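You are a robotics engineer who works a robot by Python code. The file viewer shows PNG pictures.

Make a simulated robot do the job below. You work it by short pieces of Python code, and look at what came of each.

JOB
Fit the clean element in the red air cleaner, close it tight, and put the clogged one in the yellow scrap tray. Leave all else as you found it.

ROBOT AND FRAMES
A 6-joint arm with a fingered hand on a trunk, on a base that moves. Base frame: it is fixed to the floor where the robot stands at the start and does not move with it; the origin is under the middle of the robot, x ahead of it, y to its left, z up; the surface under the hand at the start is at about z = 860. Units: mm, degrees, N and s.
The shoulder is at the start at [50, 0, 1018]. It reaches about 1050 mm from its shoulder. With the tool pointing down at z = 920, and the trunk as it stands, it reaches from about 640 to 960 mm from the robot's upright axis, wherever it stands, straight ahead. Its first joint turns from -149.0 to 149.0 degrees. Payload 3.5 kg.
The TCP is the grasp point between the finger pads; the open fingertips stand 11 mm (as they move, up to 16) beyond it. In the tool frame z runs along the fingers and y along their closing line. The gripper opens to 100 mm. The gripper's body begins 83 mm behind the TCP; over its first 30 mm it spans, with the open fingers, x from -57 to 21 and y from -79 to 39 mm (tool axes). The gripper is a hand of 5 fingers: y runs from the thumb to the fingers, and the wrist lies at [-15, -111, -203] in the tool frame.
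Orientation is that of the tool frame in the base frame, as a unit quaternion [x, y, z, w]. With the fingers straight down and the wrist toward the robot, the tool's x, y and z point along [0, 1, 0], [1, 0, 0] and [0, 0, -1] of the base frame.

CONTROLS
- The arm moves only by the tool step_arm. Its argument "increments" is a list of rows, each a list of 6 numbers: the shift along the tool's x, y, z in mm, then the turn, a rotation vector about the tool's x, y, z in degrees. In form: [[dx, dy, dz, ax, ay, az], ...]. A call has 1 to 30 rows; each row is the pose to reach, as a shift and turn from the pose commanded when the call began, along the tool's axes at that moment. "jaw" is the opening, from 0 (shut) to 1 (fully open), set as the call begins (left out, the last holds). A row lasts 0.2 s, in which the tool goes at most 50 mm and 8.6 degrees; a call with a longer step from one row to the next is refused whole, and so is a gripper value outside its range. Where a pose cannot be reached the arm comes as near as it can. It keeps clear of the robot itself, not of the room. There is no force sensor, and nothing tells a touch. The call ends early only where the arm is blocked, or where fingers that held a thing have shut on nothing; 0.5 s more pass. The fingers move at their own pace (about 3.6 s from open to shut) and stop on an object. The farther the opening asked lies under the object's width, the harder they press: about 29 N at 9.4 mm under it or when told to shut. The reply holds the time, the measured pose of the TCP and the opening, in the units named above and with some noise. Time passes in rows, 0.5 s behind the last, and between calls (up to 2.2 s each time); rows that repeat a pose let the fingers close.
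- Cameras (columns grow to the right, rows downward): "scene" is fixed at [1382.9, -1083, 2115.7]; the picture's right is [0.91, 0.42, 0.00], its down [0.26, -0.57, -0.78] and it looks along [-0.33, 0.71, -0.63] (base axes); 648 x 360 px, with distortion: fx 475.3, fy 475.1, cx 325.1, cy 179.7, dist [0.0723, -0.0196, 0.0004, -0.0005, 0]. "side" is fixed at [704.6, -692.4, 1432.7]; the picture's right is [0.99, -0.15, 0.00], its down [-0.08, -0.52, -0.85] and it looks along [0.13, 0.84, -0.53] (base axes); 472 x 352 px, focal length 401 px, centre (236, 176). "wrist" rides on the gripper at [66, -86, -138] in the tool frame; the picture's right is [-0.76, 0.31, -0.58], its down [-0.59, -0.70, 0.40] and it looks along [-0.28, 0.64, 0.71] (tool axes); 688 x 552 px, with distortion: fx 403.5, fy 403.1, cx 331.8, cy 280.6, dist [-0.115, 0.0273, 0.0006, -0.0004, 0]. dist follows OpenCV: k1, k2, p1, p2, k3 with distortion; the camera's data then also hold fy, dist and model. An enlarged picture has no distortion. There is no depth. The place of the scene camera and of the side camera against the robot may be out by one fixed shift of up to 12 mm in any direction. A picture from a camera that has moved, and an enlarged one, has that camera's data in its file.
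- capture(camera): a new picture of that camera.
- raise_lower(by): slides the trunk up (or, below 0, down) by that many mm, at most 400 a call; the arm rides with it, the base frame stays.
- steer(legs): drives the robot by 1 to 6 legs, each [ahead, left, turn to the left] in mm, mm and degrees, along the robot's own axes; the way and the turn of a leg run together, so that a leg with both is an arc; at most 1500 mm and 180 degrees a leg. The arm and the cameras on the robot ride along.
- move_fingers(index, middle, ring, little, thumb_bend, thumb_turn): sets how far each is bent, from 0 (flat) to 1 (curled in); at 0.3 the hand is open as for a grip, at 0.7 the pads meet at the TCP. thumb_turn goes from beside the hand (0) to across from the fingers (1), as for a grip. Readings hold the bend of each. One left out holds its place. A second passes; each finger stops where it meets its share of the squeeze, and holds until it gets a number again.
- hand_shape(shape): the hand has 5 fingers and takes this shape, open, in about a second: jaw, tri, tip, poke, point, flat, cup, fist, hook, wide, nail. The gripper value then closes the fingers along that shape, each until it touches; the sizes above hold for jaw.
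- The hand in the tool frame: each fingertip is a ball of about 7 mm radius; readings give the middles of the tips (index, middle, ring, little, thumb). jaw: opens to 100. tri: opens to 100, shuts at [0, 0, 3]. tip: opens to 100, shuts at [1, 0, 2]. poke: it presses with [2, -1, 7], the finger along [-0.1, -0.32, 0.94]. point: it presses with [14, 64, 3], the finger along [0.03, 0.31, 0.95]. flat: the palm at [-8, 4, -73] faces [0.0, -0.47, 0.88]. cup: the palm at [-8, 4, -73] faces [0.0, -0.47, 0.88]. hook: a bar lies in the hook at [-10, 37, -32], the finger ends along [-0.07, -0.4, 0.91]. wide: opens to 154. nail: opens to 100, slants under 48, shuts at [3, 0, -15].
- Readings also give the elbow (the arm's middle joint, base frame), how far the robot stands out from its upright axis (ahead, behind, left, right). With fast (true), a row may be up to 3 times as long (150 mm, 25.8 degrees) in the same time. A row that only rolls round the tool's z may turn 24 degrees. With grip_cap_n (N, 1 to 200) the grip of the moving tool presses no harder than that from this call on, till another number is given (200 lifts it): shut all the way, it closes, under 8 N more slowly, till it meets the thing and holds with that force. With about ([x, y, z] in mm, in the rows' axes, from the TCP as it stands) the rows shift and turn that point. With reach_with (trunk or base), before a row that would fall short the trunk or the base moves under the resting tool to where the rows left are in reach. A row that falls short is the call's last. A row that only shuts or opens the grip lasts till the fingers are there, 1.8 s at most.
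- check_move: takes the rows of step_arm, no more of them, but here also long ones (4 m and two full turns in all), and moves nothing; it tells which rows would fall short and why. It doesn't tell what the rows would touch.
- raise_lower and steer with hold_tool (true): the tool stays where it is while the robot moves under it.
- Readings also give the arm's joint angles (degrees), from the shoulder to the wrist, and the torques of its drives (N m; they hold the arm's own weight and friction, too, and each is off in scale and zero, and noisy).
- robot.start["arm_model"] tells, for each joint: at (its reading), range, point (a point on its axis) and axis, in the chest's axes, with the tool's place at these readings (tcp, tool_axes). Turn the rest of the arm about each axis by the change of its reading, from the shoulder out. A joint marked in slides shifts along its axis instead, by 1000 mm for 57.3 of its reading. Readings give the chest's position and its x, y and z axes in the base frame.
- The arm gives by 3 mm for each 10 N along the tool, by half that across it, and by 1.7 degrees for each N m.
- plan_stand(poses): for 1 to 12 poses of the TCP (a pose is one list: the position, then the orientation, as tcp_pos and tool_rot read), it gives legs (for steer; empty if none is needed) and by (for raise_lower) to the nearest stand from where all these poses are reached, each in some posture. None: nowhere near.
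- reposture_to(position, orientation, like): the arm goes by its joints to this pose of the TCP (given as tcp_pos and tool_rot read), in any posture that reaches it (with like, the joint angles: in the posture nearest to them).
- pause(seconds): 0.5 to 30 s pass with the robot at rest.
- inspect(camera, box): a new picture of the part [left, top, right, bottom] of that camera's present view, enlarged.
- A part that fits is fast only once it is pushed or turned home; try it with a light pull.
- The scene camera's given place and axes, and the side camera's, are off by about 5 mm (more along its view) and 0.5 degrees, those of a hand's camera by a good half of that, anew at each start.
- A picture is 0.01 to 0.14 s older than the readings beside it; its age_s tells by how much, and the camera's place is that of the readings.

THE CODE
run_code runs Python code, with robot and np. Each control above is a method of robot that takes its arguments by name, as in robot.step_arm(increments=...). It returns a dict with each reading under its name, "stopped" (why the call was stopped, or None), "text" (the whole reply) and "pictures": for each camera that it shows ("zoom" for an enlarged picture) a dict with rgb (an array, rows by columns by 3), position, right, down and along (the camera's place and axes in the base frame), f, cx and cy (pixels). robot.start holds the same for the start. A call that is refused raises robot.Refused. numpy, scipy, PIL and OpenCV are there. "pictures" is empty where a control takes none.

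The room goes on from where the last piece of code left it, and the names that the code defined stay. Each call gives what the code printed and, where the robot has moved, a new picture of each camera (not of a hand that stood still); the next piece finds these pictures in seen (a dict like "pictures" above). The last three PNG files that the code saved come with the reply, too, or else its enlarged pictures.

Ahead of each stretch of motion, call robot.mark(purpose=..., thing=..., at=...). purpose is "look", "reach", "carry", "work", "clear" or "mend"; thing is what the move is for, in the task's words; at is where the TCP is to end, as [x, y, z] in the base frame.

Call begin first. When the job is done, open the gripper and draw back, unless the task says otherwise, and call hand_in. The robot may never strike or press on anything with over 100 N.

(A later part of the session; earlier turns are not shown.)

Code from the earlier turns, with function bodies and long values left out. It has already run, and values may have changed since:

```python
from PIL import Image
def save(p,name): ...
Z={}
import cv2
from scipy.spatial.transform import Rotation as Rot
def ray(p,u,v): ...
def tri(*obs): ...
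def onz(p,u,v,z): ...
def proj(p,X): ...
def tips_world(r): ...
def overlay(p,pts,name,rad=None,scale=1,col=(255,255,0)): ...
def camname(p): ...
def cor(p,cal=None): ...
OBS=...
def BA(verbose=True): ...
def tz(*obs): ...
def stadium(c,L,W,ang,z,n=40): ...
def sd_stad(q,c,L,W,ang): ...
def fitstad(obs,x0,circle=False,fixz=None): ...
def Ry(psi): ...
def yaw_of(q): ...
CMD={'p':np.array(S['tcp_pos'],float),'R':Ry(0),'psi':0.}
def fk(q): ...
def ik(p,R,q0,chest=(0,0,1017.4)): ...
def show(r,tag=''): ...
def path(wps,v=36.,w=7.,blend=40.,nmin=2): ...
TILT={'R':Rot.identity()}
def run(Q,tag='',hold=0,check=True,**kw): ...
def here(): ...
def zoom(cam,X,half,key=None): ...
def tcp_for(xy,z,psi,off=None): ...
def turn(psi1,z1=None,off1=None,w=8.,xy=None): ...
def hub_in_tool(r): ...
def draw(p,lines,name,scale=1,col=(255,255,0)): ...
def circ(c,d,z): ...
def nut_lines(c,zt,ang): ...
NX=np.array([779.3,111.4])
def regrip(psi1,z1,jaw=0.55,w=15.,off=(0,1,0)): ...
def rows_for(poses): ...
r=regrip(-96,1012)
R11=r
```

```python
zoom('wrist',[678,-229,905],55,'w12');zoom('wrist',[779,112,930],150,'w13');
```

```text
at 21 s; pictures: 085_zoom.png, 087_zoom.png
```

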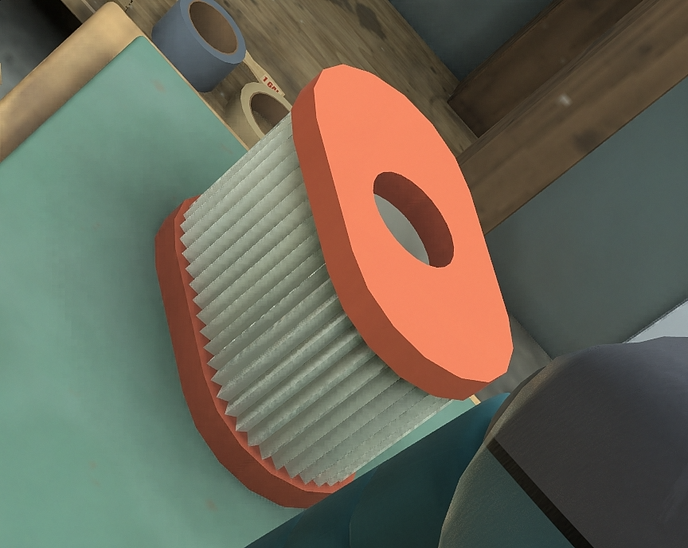

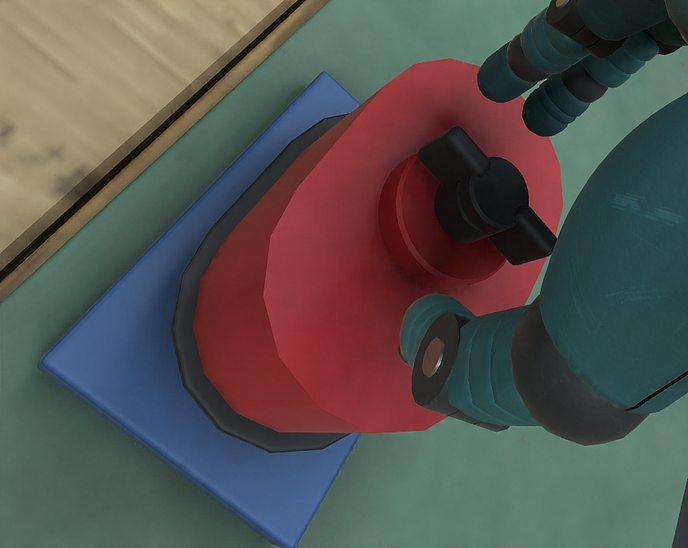

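```python
OBS['hole'].append(('w12',413.5,219.5));OBS['b3t'].append(('w13',43,364));OBS['b2t'].append(('w13',325,73))
OBS['nut']+=[('w11',387,242),('w10',403,255)]
P=BA()
NX=P['nut'][:2].copy();print(hub_in_tool(R11))
robot.mark(purpose='work',thing='wing nut of the red air cleaner',at=[779,112,1014])
g=tcp_for(NX,1012,-96,np.array([0.5,1,0]))-[1.5,-1.6,0]
r=run([np.r_[g,-96]],'grip',jaw=0,hold=2,grip_cap_n=16);print(hub_in_tool(r))
r=run(turn(88,1015,[0.8,1,0],w=8.3),'turn2');print(hub_in_tool(r))
zoom('wrist',[779,112,1005],70,'w14');zoom('side',[779,112,1000],30,'s14');zoom('scene',[779,112,1000],25,'c14');R14=r
```

```text
cost 18.17751662224197 120 table 871.7135107944164 1.5605408057369696
{'scene': array([ 0.39, -1.08, -0.76,  0.94,  0.07, -0.01]), 'side': array([-8.46, -0.65,  5.4 , -0.13,  0.1 ,  0.09]), 'wrist': array([-1.4 , -3.03,  4.54, -0.21, -0.1 , -0.05])}
nut [ 779.88  111.69 1015.86] [0.41 0.44 1.1 ]
hole [ 678.17 -228.89  931.52] [1.05 1.06 1.52]
b1t [714.44  57.82 890.27] [0.6  0.61 1.41]
b1b [713.91  57.48 872.02] [0.62 0.62 1.46]
b2t [809.71  32.34 891.39] [0.55 0.62 1.46]
matFR [941.2  438.   871.72] [1.52 1.36 1.67]
matFL [656.47 516.26 871.63] [1.58 2.84 1.69]
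trayFR [834.14 418.76 905.38] [1.39 1.46 1.84]
trayFL [671.31 444.   907.63] [1.46 3.5  2.32]
trayNL [649.3  325.61 906.34] [1.29 3.02 2.25]
b4t [749.46 191.2  893.2 ] [0.89 0.67 2.78]
b3t [846.13 165.55 890.56] [0.57 0.6  1.68]
[-0.65 -1.23 -0.01]
grip t 22.0 stop None tcp [778.8, 113.3, 1011.4] err [ 0.8 -1.  -0.6] rot err [-0.24 -0.22  0.27] yaw -95.7 open 43.3
   tips [[7.9, 31.9, 3.5], [-9.6, 21.9, 3.3], [-22.8, -16.9, -41.3], [-33.3, -16.0, -48.6], [0.1, -28.5, 3.1]] bend [0.5, 0.58, 0.94, 0.96, 0.52, 1.0]
   q [-17.2, 90.7, 0.0, 16.0, -35.0, -104.1, 108.4] tau [1.39, 19.03, 0.51, -0.01, -0.83, -0.2, -0.1] trunk [-703.0, 7.0]
[1.24 1.5  0.01]
turn2 t 27.4 stop None tcp [784.7, 106.5, 1015.1] err [ 4.1 -4.2  0.1] rot err [ 0.1  -0.69 -0.29] yaw 87.7 open 6.7
   tips [[9.1, 27.3, 4.3], [-10.5, -3.0, 2.0], [-22.5, -19.7, -55.2], [-31.9, -16.5, -62.7], [4.9, -9.8, 3.5]] bend [0.54, 0.74, 1.0, 1.0, 0.7, 1.0]
   q [0.4, 91.0, 0.0, 15.1, 37.0, -89.0, -88.3] tau [-1.52, 18.23, 0.91, -5.75, 1.55, -1.7, 0.34] trunk [-703.0, 7.0]
[ 5.02  4.99 -0.05]
at 27 s; pictures: scene, wrist, side, 093_zoom.png, 094_zoom.png, 095_zoom.png
```

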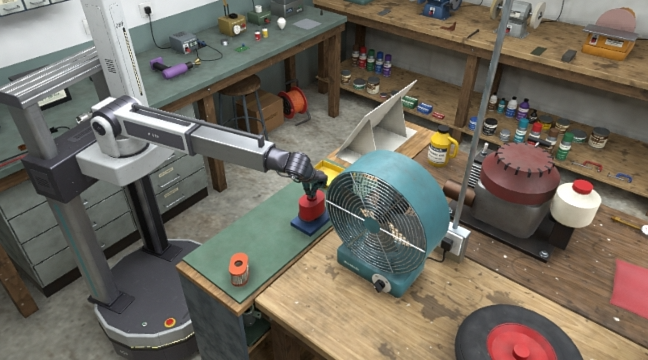

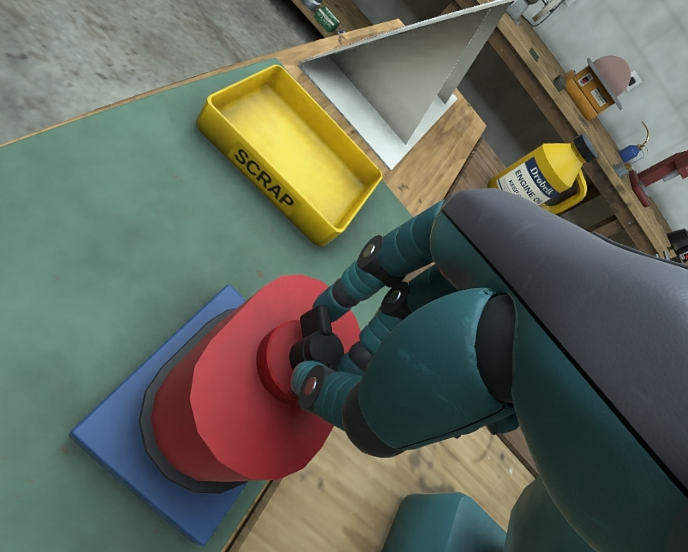

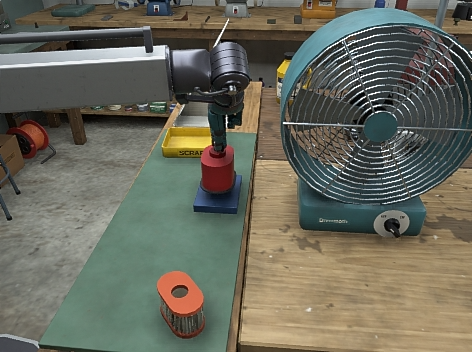

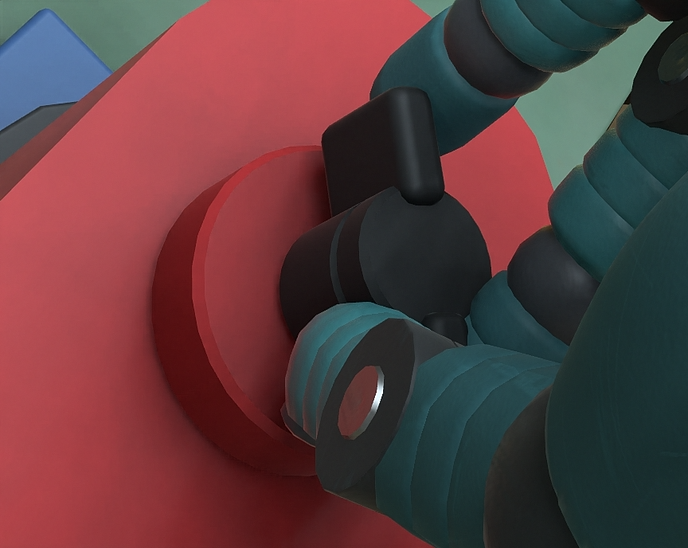

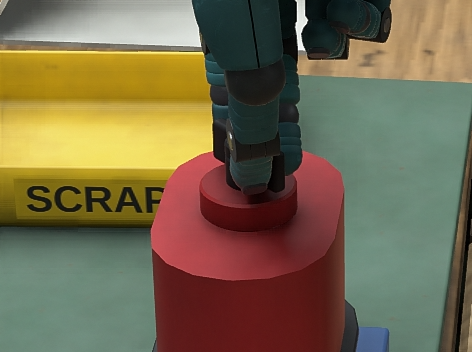

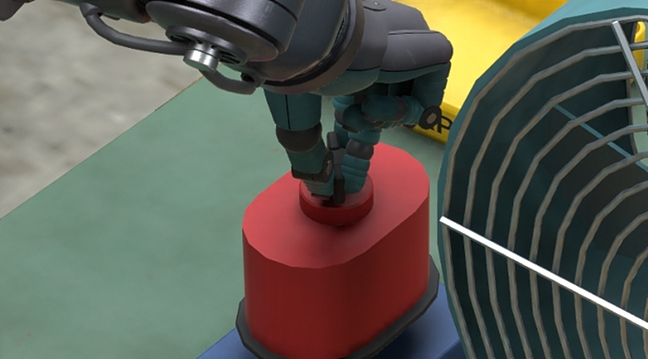

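```python
Z['s15']=robot.inspect(camera='side',box=[176,130,256,220])['pictures']['zoom']
Z['c15']=robot.inspect(camera='scene',box=[275,175,345,240])['pictures']['zoom']
def anag(a,b,name,s=2):
    A=cv2.cvtColor(a['rgb'],cv2.COLOR_RGB2GRAY);B=cv2.cvtColor(b['rgb'],cv2.COLOR_RGB2GRAY)
    im=np.stack([A,B,B],2);im=np.clip(im*1.5,0,255).astype(np.uint8);Image.fromarray(cv2.resize(im,None,fx=s,fy=s,interpolation=cv2.INTER_CUBIC)).save(name)
anag(Z['s1'],Z['s15'],'a.png');anag(Z['c1'],Z['c15'],'b.png')
print(onz(cor(Z['w14']),425,262,1017),onz(cor(Z['w14']),410,95,1018.7),onz(cor(Z['w14']),447,325,1018.7))
```

```text
[ 781.92  111.13 1017.  ] [ 772.35  127.45 1018.7 ] [ 786.    104.99 1018.7 ]
at 27 s; pictures: a.png, b.png
```

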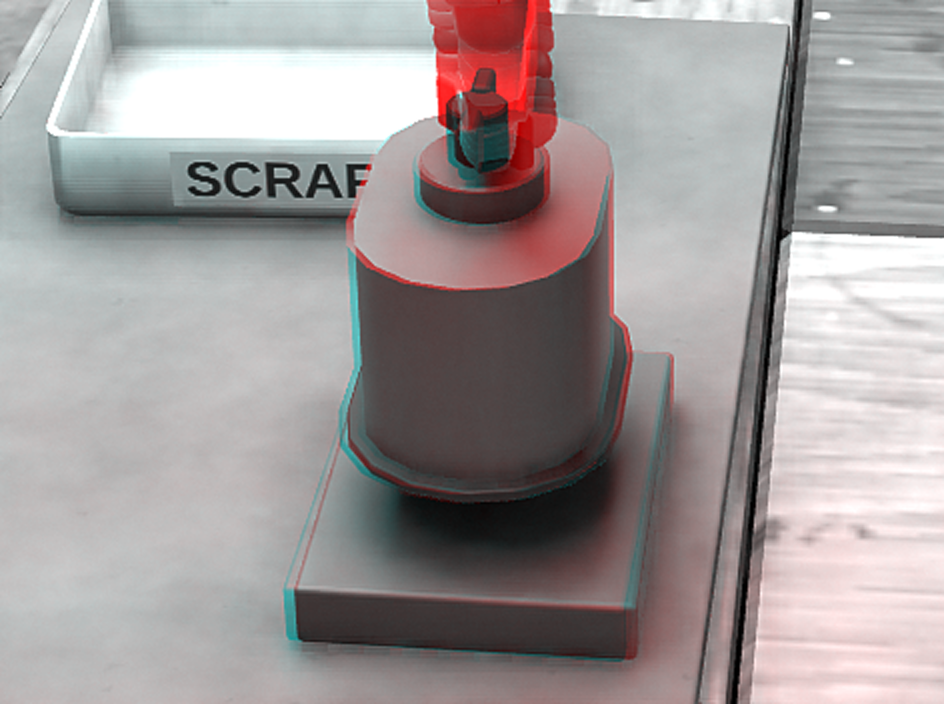

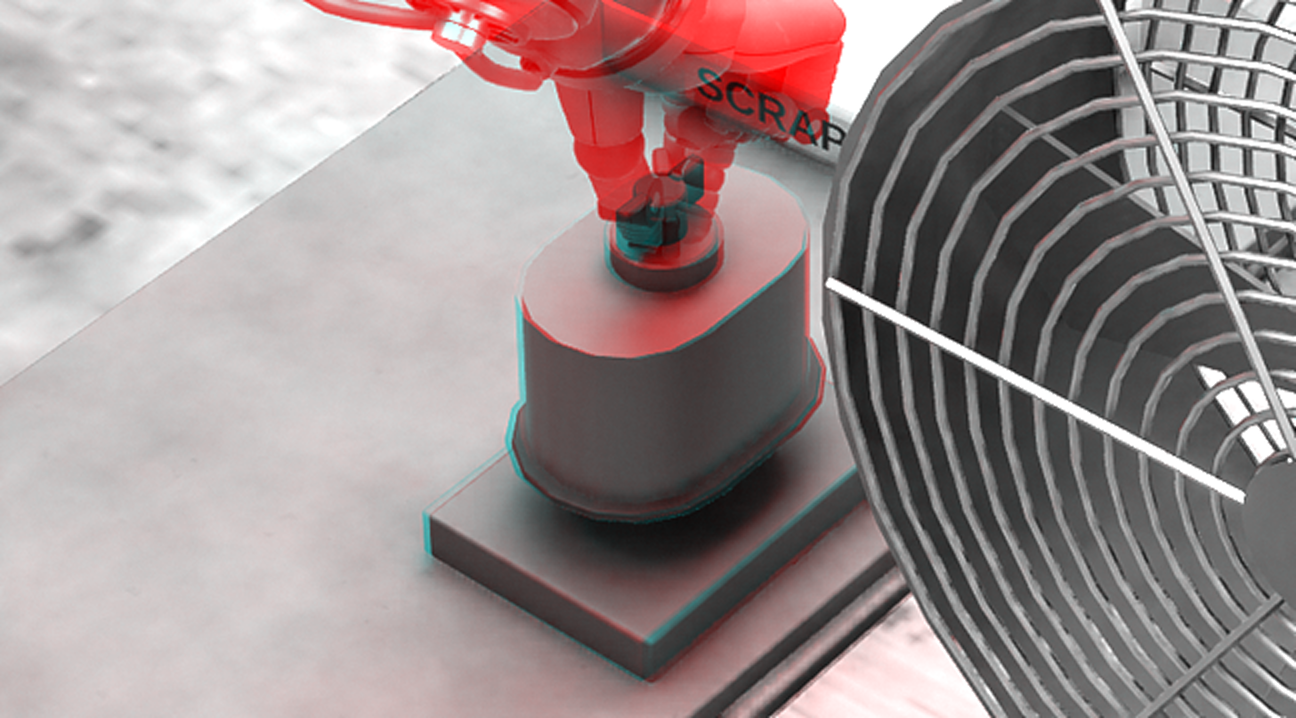

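```python
CMD['p']=CMD['p']+[1.2,-1.1,-0.3];CMD['R']=Rot.from_rotvec([-0.13,-0.12,0],degrees=True)*CMD['R']
NX=np.array([782.1,111.5])
def regrip(psi1,z1,jaw=0.55,w=15.,off=(0.3,1,0)):
    a0=CMD['psi'];sg=np.sign(psi1-a0);c=np.r_[NX,z1]
    Q=[here(),np.r_[c,a0+sg*6]]
    n=int(np.ceil((abs(psi1-a0)-6-11)/w))
    for a in np.linspace(a0+sg*6,psi1-sg*11,n+1)[1:]: Q.append(np.r_[c,a])
    e=tcp_for(NX,z1,psi1,np.array(off,float))
    Q+=[np.r_[(c+e)/2,psi1-sg*3.5],np.r_[e,psi1]]
    return run(Q,'back',jaw=jaw,first_zero=True)
def run(Q,tag='',hold=0,check=True,first_zero=False,**kw):
    Q=list(Q)+[Q[-1]]*hold
    poses=[(q[:3],Ry(q[3])*TILT['R']) for q in Q]
    if first_zero: poses[0]=(CMD['p'].copy(),CMD['R'])
    return run_poses(poses,Q[-1][3],tag,check,**kw)
def run_poses(poses,psi,tag='',check=True,**kw):
    rows=rows_for(poses)
    if check:
        c=robot.check_move(increments=rows)['text']
        if not c.startswith('every row'): raise RuntimeError(c)
    r=robot.step_arm(increments=rows,**kw)
    CMD.update(p=np.array(poses[-1][0]),R=poses[-1][1],psi=psi)
    show(r,tag)
    if r['stopped']: print('STOPPED!!',r['text'])
    return r
def grip(jaw,n=1,**kw):
    r=robot.step_arm(increments=[[0.]*6]*n,jaw=jaw,**kw);show(r,'grip %.2f'%jaw);return r
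robot.mark(purpose='reach',thing='wing nut of the red air cleaner',at=[782,111,1013])
r=regrip(-117,1013);print(hub_in_tool(r))
zoom('wrist',[782,112,1005],70,'w16');zoom('side',[779,112,1000],30,'s16');zoom('scene',[779,112,1000],25,'c16');R16=r
draw(Z['w16'],nut_lines(NX,1017,121)+[circ(NX,37,997.5),circ(NX,37,986.6)],'a.png')
draw(Z['s16'],nut_lines(NX,1017,121)+[circ(NX,37,997.5)],'b.png',2)
draw(Z['c16'],nut_lines(NX,1017,121)+[circ(NX,37,997.5)],'c.png',2)
```

```text
back t 32.4 stop None tcp [783.0, 111.9, 1013.2] err [ 0.7 -0.6  0.2] rot err [-0.11  0.03 -0.07] yaw -117.1 open 56.6
   tips [[9.0, 34.9, 4.5], [-9.5, 34.2, 2.8], [-24.6, -17.2, -41.3], [-33.0, -16.7, -49.2], [-0.2, -34.5, 2.5]] bend [0.48, 0.48, 0.94, 0.96, 0.47, 1.0]
   q [-15.7, 90.7, 0.0, 18.4, -29.3, -114.8, 126.0] tau [1.99, 19.73, 0.49, -0.31, -0.6, -0.44, -0.18] trunk [-703.0, 7.0]
[-0.62  0.77  0.  ]
at 32 s; pictures: scene, wrist, side, a.png, b.png, c.png
```

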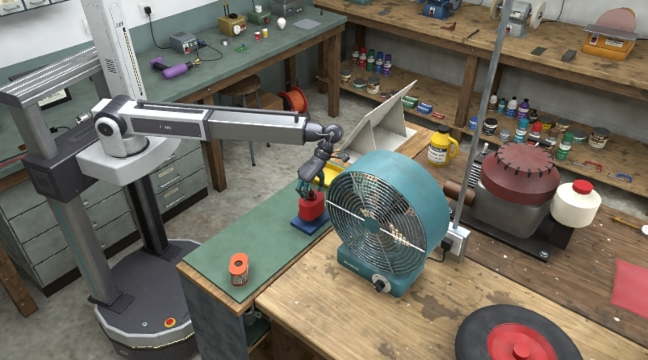

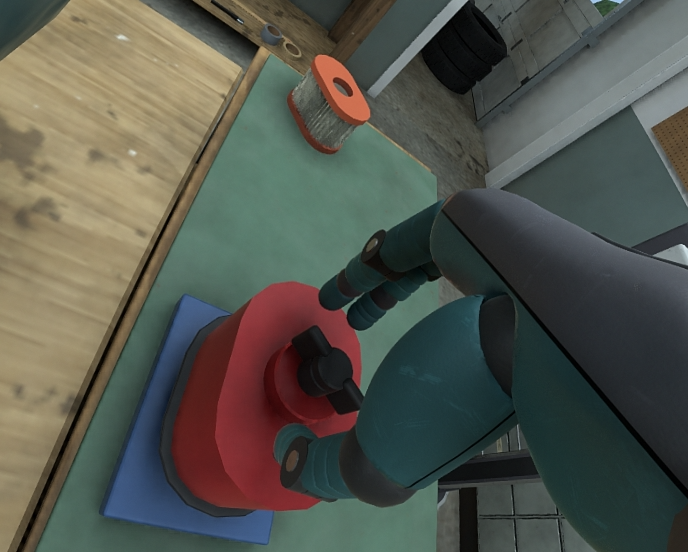

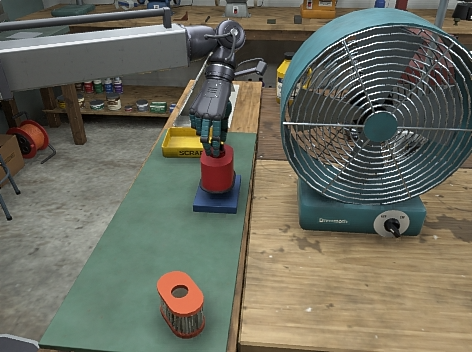

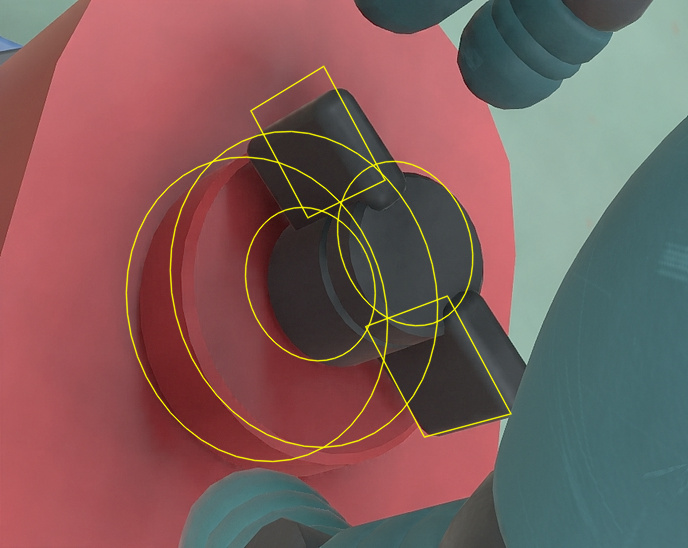

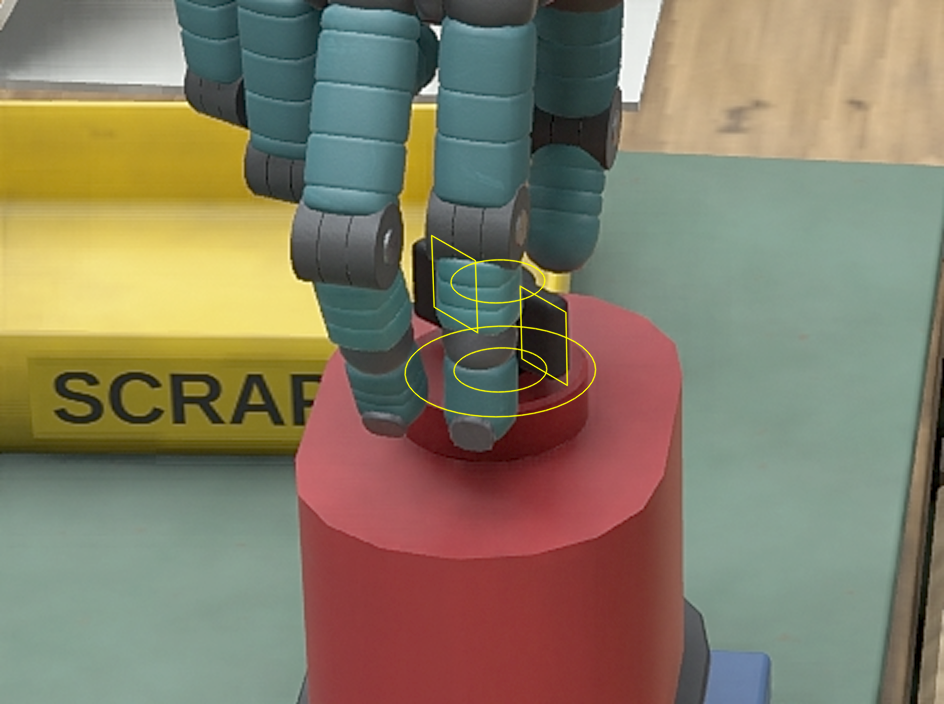

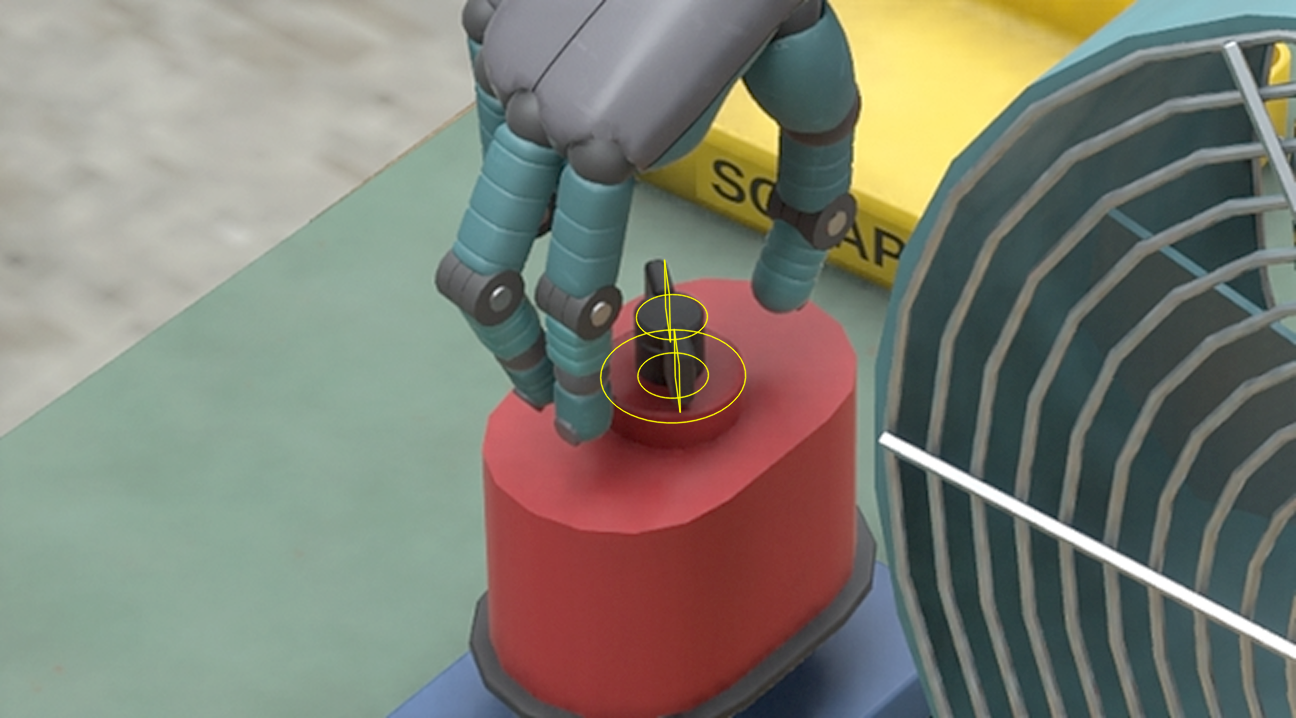

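```python
a=onz(cor(Z['w16']),417,255,1017);print(a,tz(('w16',417,255),('c16',333.5,157.5)))
NX=np.array([780.3,112.6])*0.3+a[:2]*0.7;print(NX)
g=tcp_for(NX,1012.6,-117,np.array([0.0,1,0]))-[0.3,-0.3,0]
r=run([np.r_[g,-117]],'grip',jaw=0,hold=9,grip_cap_n=14);print(hub_in_tool(r))
zoom('wrist',[780,112,1005],70,'w17');zoom('side',[779,112,1000],30,'s17');
```

```text
[ 780.84  112.89 1017.  ] (array([ 780.3,  112.6, 1016. ]), [0.2, 0.2])
[780.67 112.8 ]
grip t 34.9 stop None tcp [781.3, 114.0, 1011.8] err [ 0.5  0.  -0.8] rot err [-0.2   0.17  0.04] yaw -117.0 open 12.8
   tips [[8.7, 12.8, 2.9], [-8.1, 10.5, 4.3], [-23.6, -17.7, -43.6], [-32.8, -17.2, -52.2], [-0.2, -14.1, 3.2]] bend [0.66, 0.67, 0.95, 0.98, 0.65, 1.0]
   q [-15.9, 90.7, 0.0, 18.3, -29.2, -114.9, 126.0] tau [1.66, 20.69, 0.79, 1.15, -0.91, -0.11, -0.03] trunk [-703.0, 7.0]
[-0.01  1.35  0.01]
at 35 s; pictures: scene, wrist, side, 109_zoom.png, 110_zoom.png
```

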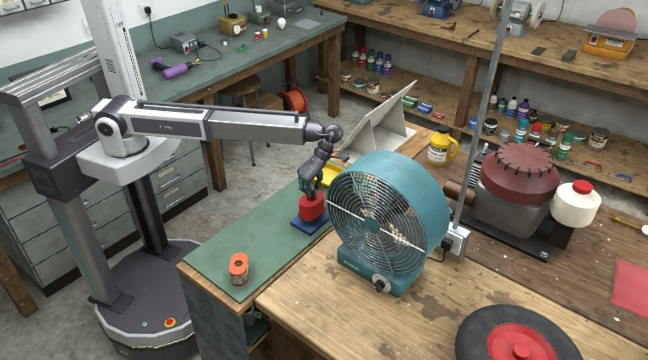

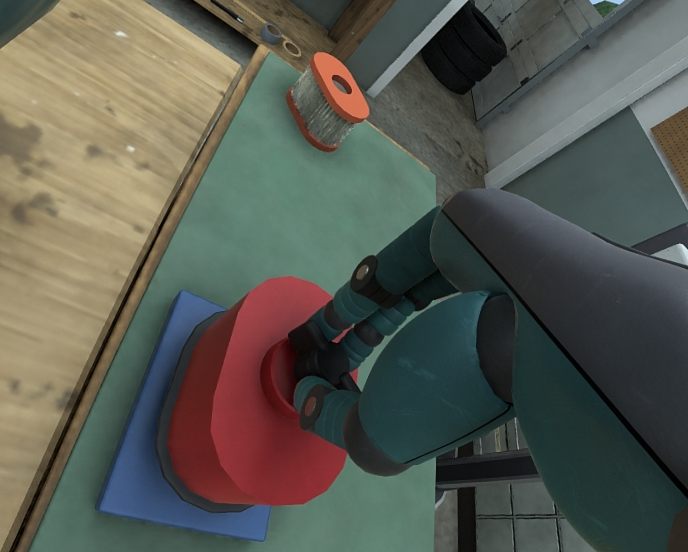

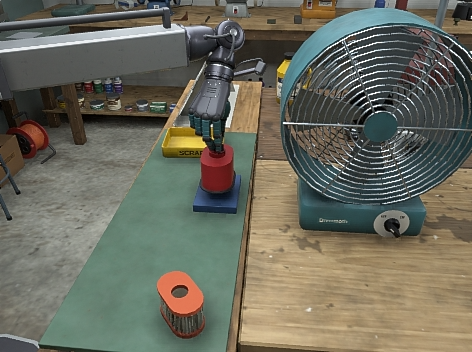

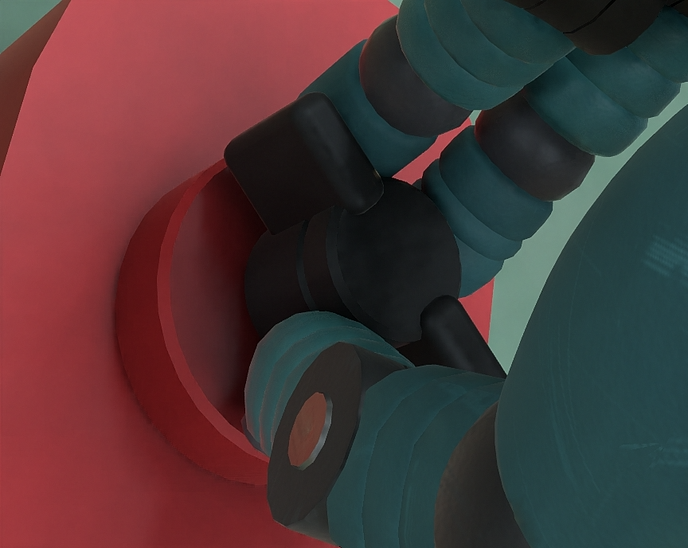

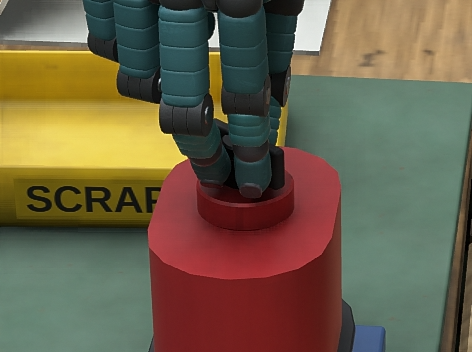

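```python
robot.mark(purpose='work',thing='wing nut of the red air cleaner',at=[781,112,1016])
r=run(turn(88,1016,[0.8,1,0],w=8.2),'turn3');print(hub_in_tool(r))
zoom('wrist',[780,112,1005],70,'w18');zoom('side',[779,112,1000],30,'s18');zoom('scene',[779,112,1000],25,'c18');R18=r
```

```text
turn3 t 40.8 stop None tcp [781.6, 111.4, 1012.6] err [ 0.2 -0.4 -3.4] rot err [ 0.11 -0.23  0.17] yaw 88.2 open 9.4
   tips [[8.1, 13.3, 3.8], [-8.4, 9.9, 3.0], [-23.1, -20.7, -55.1], [-31.8, -16.7, -61.5], [-0.6, -12.3, 2.0]] bend [0.65, 0.68, 1.0, 1.0, 0.66, 1.0]
   q [0.2, 90.8, 0.0, 15.0, 37.2, -89.4, -88.3] tau [2.37, 23.27, 0.5, -0.13, 1.23, -0.37, -0.04] trunk [-703.0, 7.0]
[ 0.97  1.37 -0.  ]
at 41 s; pictures: scene, wrist, side, 115_zoom.png, 116_zoom.png, 117_zoom.png
```

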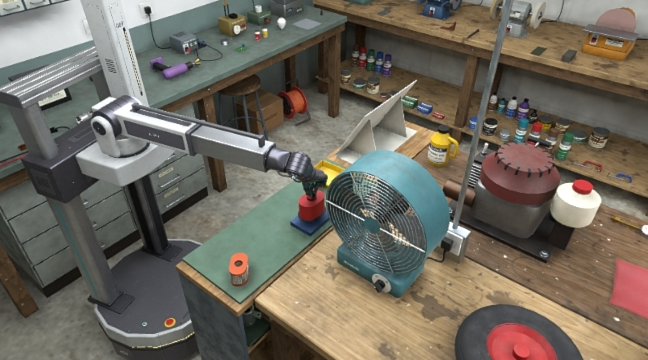

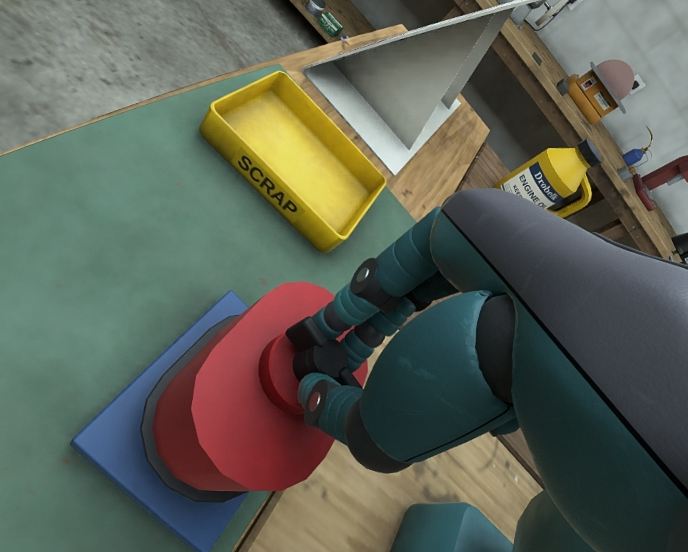

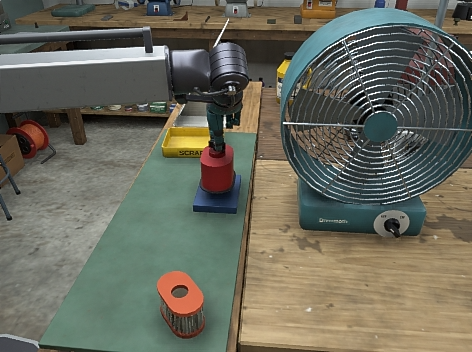

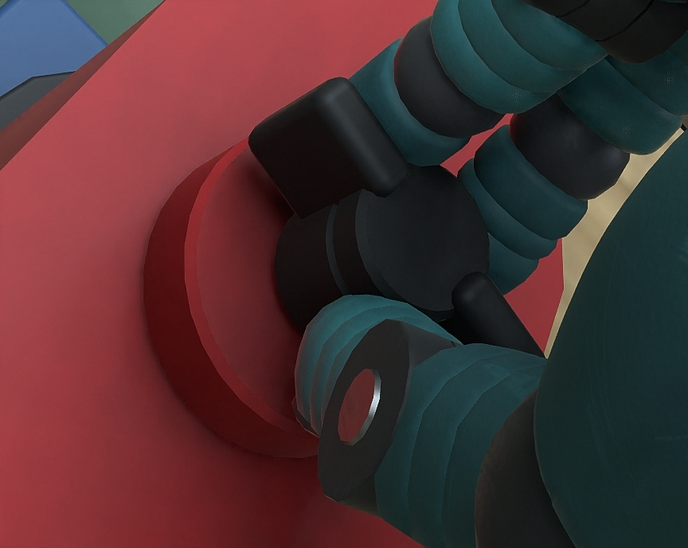

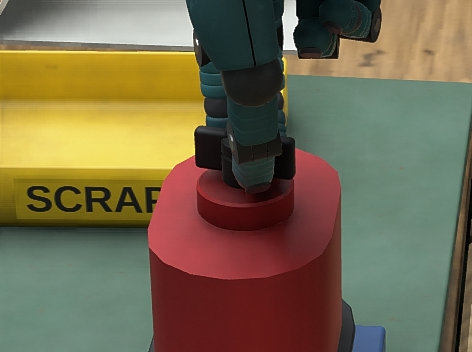

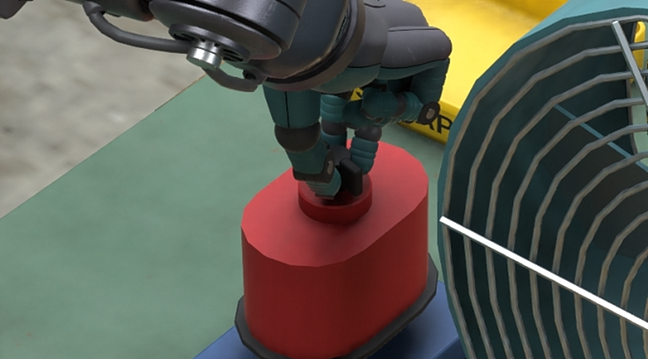

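```python
def stroke(z,a0=-94,a1=86,lift=3.5):
    global r
    robot.mark(purpose='reach',thing='wing nut of the red air cleaner',at=[781,113,round(z)])
    r=regrip(a0,z,off=(0.3,1,0));h=hub_in_tool(r);print(h)
    assert np.linalg.norm(h[:2]-[0,1])<2.5
    robot.mark(purpose='work',thing='wing nut of the red air cleaner',at=[781,113,round(z+lift)])
    r=grip(0);assert r['opening']<17 and abs(r['fingertips'][0][1]-r['fingertips'][1][1])<7
    r=run(turn(a1,z+lift,[0.8,1,0],w=8.3),'turn');print(hub_in_tool(r))
    return r
r=stroke(1013.3)
zoom('wrist',[780,112,1005],70,'w19');zoom('side',[779,112,1000],30,'s19');zoom('scene',[779,112,1000],25,'c19');
```

```text
back t 45.7 stop None tcp [780.9, 113.7, 1013.7] err [ 0.5 -0.1  0.4] rot err [ 0.11 -0.   -0.01] yaw -94.0 open 55.2
   tips [[9.4, 35.4, 3.4], [-7.9, 33.6, 4.2], [-24.2, -17.1, -40.6], [-33.0, -16.4, -48.8], [-0.1, -35.6, 3.4]] bend [0.48, 0.48, 0.94, 0.96, 0.48, 1.0]
   q [-17.1, 90.9, 0.0, 15.9, -34.9, -103.2, 106.7] tau [0.89, 19.22, 0.27, -0.29, -0.7, -0.15, -0.12] trunk [-703.0, 7.0]
[-0.16  0.91 -0.  ]
grip 0.00 t 48.4 stop None tcp [780.6, 113.7, 1011.8] err [ 0.2 -0.1 -1.5] rot err [ 0.    0.11 -0.01] yaw -94.0 open 8.7
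   tips [[9.6, 9.8, 3.6], [-9.7, 7.8, 2.7], [-23.1, -17.3, -45.5], [-32.0, -17.6, -55.4], [1.8, -13.8, 3.1]] bend [0.67, 0.7, 0.97, 1.0, 0.65, 1.0]
   q [-17.1, 90.7, 0.0, 15.9, -35.1, -103.2, 106.7] tau [0.43, 21.07, 0.63, 1.14, -0.89, 0.17, -0.08] trunk [-703.0, 7.0]
turn t 53.5 stop None tcp [781.5, 111.7, 1014.3] err [ 0.1 -0.  -2.5] rot err [ 0.34 -0.24 -0.01] yaw 86.0 open 7.9
   tips [[9.2, 10.5, 2.4], [-8.9, 8.7, 4.0], [-22.7, -18.8, -53.6], [-32.2, -17.3, -61.9], [-0.6, -13.2, 3.2]] bend [0.66, 0.68, 1.0, 1.0, 0.65, 1.0]
   q [0.2, 90.8, 0.0, 14.8, 37.3, -88.1, -86.5] tau [3.97, 24.21, 0.41, 1.82, 1.06, 0.11, -0.24] trunk [-703.0, 7.0]
[0.9  1.04 0.  ]
at 53 s; pictures: scene, wrist, side, 125_zoom.png, 126_zoom.png, 127_zoom.png
```

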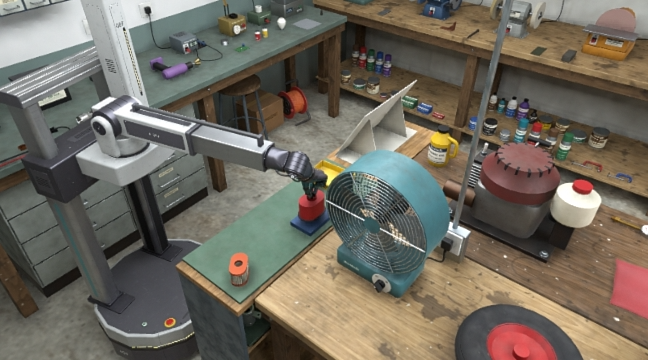

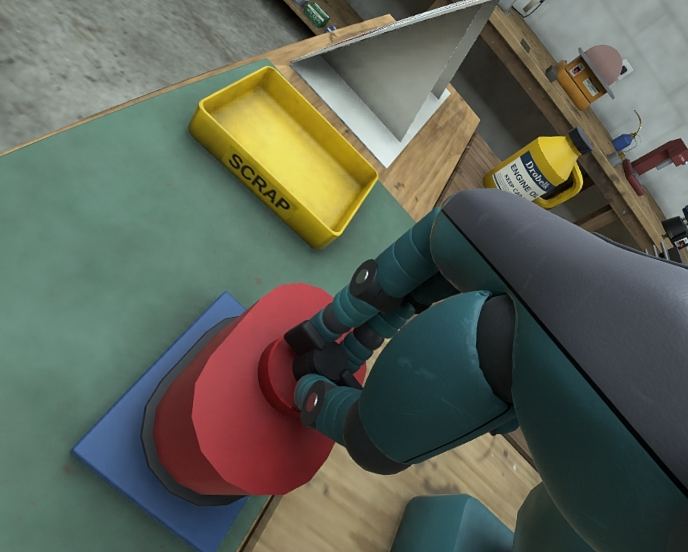

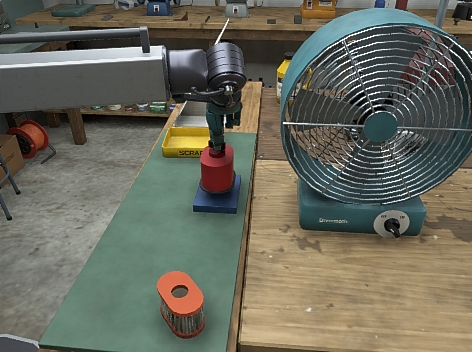

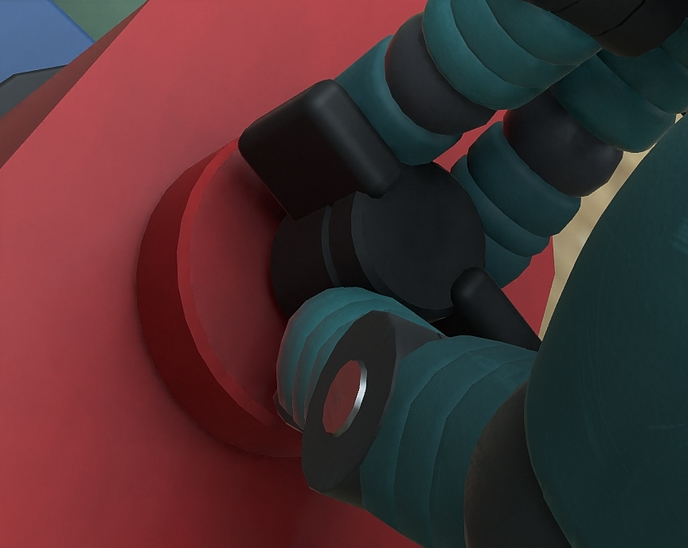

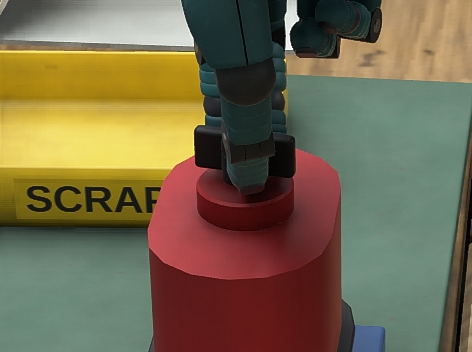

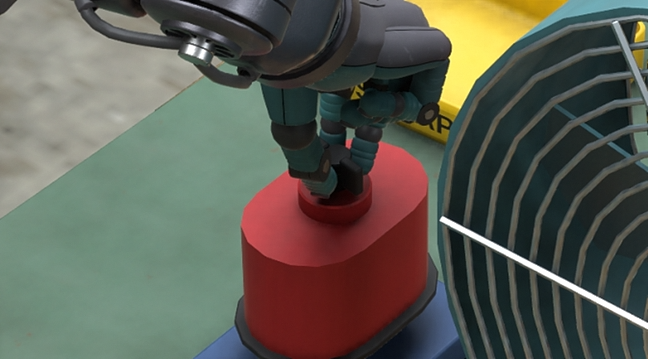

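```python
r=stroke(1014.0)
zoom('wrist',[780,112,1005],70,'w20');zoom('side',[779,112,1000],30,'s20');zoom('scene',[779,112,1000],25,'c20');
```

```text
back t 58.4 stop None tcp [780.0, 112.6, 1012.6] err [-0.4 -1.2 -1.4] rot err [0.12 0.23 0.1 ] yaw -93.9 open 56.0
   tips [[9.4, 34.5, 3.6], [-9.8, 35.2, 3.5], [-23.9, -16.6, -40.7], [-33.0, -15.9, -49.7], [0.0, -34.7, 3.5]] bend [0.48, 0.48, 0.94, 0.96, 0.48, 1.0]
   q [-17.1, 90.9, 0.0, 16.0, -35.0, -103.4, 106.5] tau [0.38, 18.46, 0.67, -0.13, -0.72, -0.23, -0.14] trunk [-703.0, 7.0]
[ 0.66 -0.25 -0.  ]
grip 0.00 t 61.3 stop None tcp [781.4, 111.6, 1013.7] err [ 1.  -2.2 -0.3] rot err [ 0.01  0.23 -0.01] yaw -94.0 open 9.5
   tips [[8.4, 11.3, 3.4], [-8.8, 9.8, 3.1], [-23.2, -18.3, -47.8], [-32.0, -17.6, -56.6], [-0.8, -13.5, 3.4]] bend [0.66, 0.68, 0.98, 1.0, 0.65, 1.0]
   q [-17.1, 90.9, 0.0, 16.0, -35.0, -103.4, 106.6] tau [1.5, 20.34, 0.04, 1.45, -1.03, 0.03, -0.07] trunk [-703.0, 7.0]
turn t 66.4 stop None tcp [781.9, 110.3, 1014.3] err [ 0.5 -1.4 -3.2] rot err [0.   0.11 0.1 ] yaw 86.1 open 10.1
   tips [[8.8, 13.7, 2.8], [-9.2, 9.6, 4.6], [-22.8, -19.5, -55.6], [-31.5, -16.5, -61.9], [-0.3, -12.0, 2.4]] bend [0.65, 0.68, 1.0, 1.0, 0.67, 1.0]
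   q [0.2, 91.0, 0.0, 14.9, 37.0, -88.6, -86.4] tau [2.01, 24.14, 0.32, -0.51, 1.16, -0.4, 0.03] trunk [-703.0, 7.0]
[1.39 2.41 0.  ]
at 66 s; pictures: scene, wrist, side, 135_zoom.png, 136_zoom.png, 137_zoom.png
```

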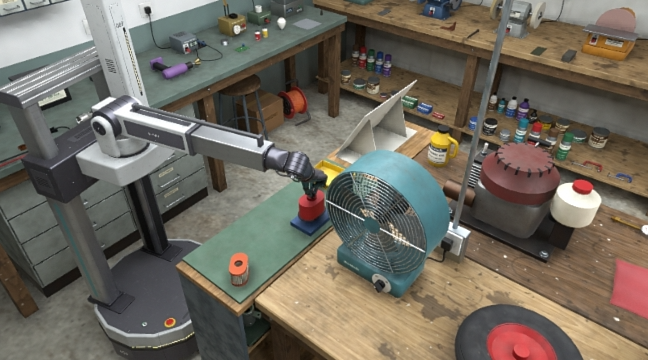

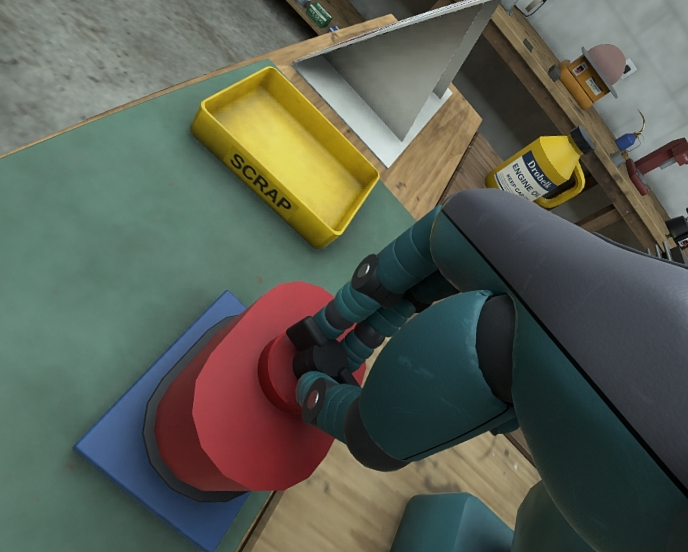

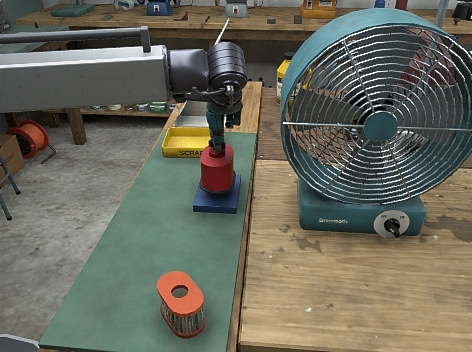

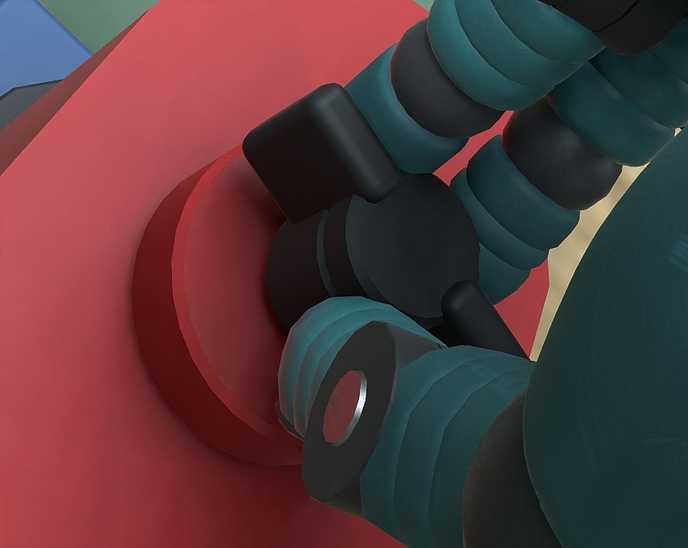

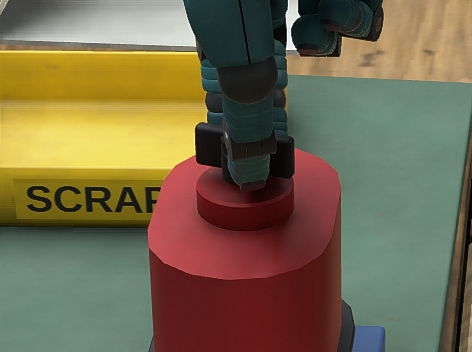

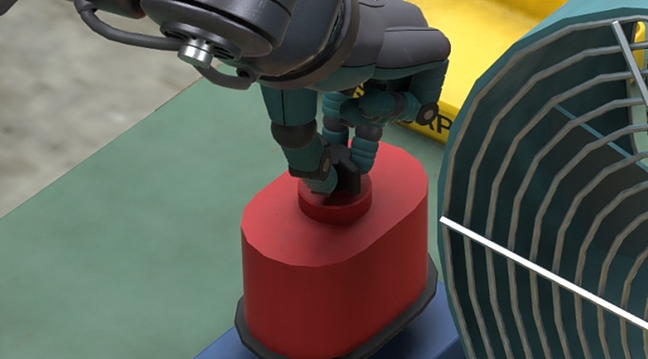

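```python
r=stroke(1014.5,a0=-98,a1=86)
zoom('wrist',[780,112,1005],70,'w21');zoom('side',[779,112,1000],30,'s21');zoom('scene',[779,112,1000],25,'c21');
```

```text
back t 71.1 stop None tcp [781.0, 113.1, 1014.5] err [ 0.5 -0.7  0. ] rot err [-0.24 -0.1   0.32] yaw -97.7 open 55.7
   tips [[7.7, 34.4, 4.4], [-8.6, 35.4, 4.1], [-23.4, -16.8, -41.0], [-32.7, -16.2, -49.0], [-0.2, -34.2, 3.0]] bend [0.48, 0.48, 0.94, 0.96, 0.48, 1.0]
   q [-17.1, 90.9, 0.0, 16.3, -34.6, -105.4, 109.8] tau [0.43, 18.72, 0.96, -0.83, -0.68, -0.13, -0.12] trunk [-703.0, 7.0]
[-0.28  0.34  0.  ]
grip 0.00 t 74.0 stop None tcp [781.7, 114.0, 1013.9] err [ 1.2  0.2 -0.6] rot err [0.02 0.23 0.2 ] yaw -97.8 open 13.6
   tips [[8.5, 13.0, 2.6], [-7.9, 11.2, 3.4], [-23.1, -18.3, -47.7], [-32.5, -17.9, -55.7], [-0.2, -12.3, 2.1]] bend [0.67, 0.67, 0.97, 1.0, 0.65, 1.0]
   q [-17.0, 90.9, 0.0, 16.4, -34.3, -105.5, 109.7] tau [2.03, 20.95, 0.09, 1.37, -1.3, 0.1, 0.0] trunk [-703.0, 7.0]
turn t 79.3 stop None tcp [783.0, 111.5, 1014.9] err [ 1.6 -0.2 -3.1] rot err [0.  0.  0.1] yaw 86.1 open 11.1
   tips [[9.6, 13.8, 2.5], [-9.2, 10.1, 4.7], [-23.7, -19.6, -55.7], [-32.1, -16.5, -62.9], [-1.0, -11.8, 2.6]] bend [0.66, 0.68, 1.0, 1.0, 0.66, 1.0]
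   q [0.2, 91.0, 0.0, 14.9, 37.0, -88.6, -86.4] tau [1.65, 24.61, 0.5, -1.81, 1.24, -0.26, -0.1] trunk [-703.0, 7.0]
[2.41 1.14 0.  ]
at 79 s; pictures: scene, wrist, side, 145_zoom.png, 146_zoom.png, 147_zoom.png
```

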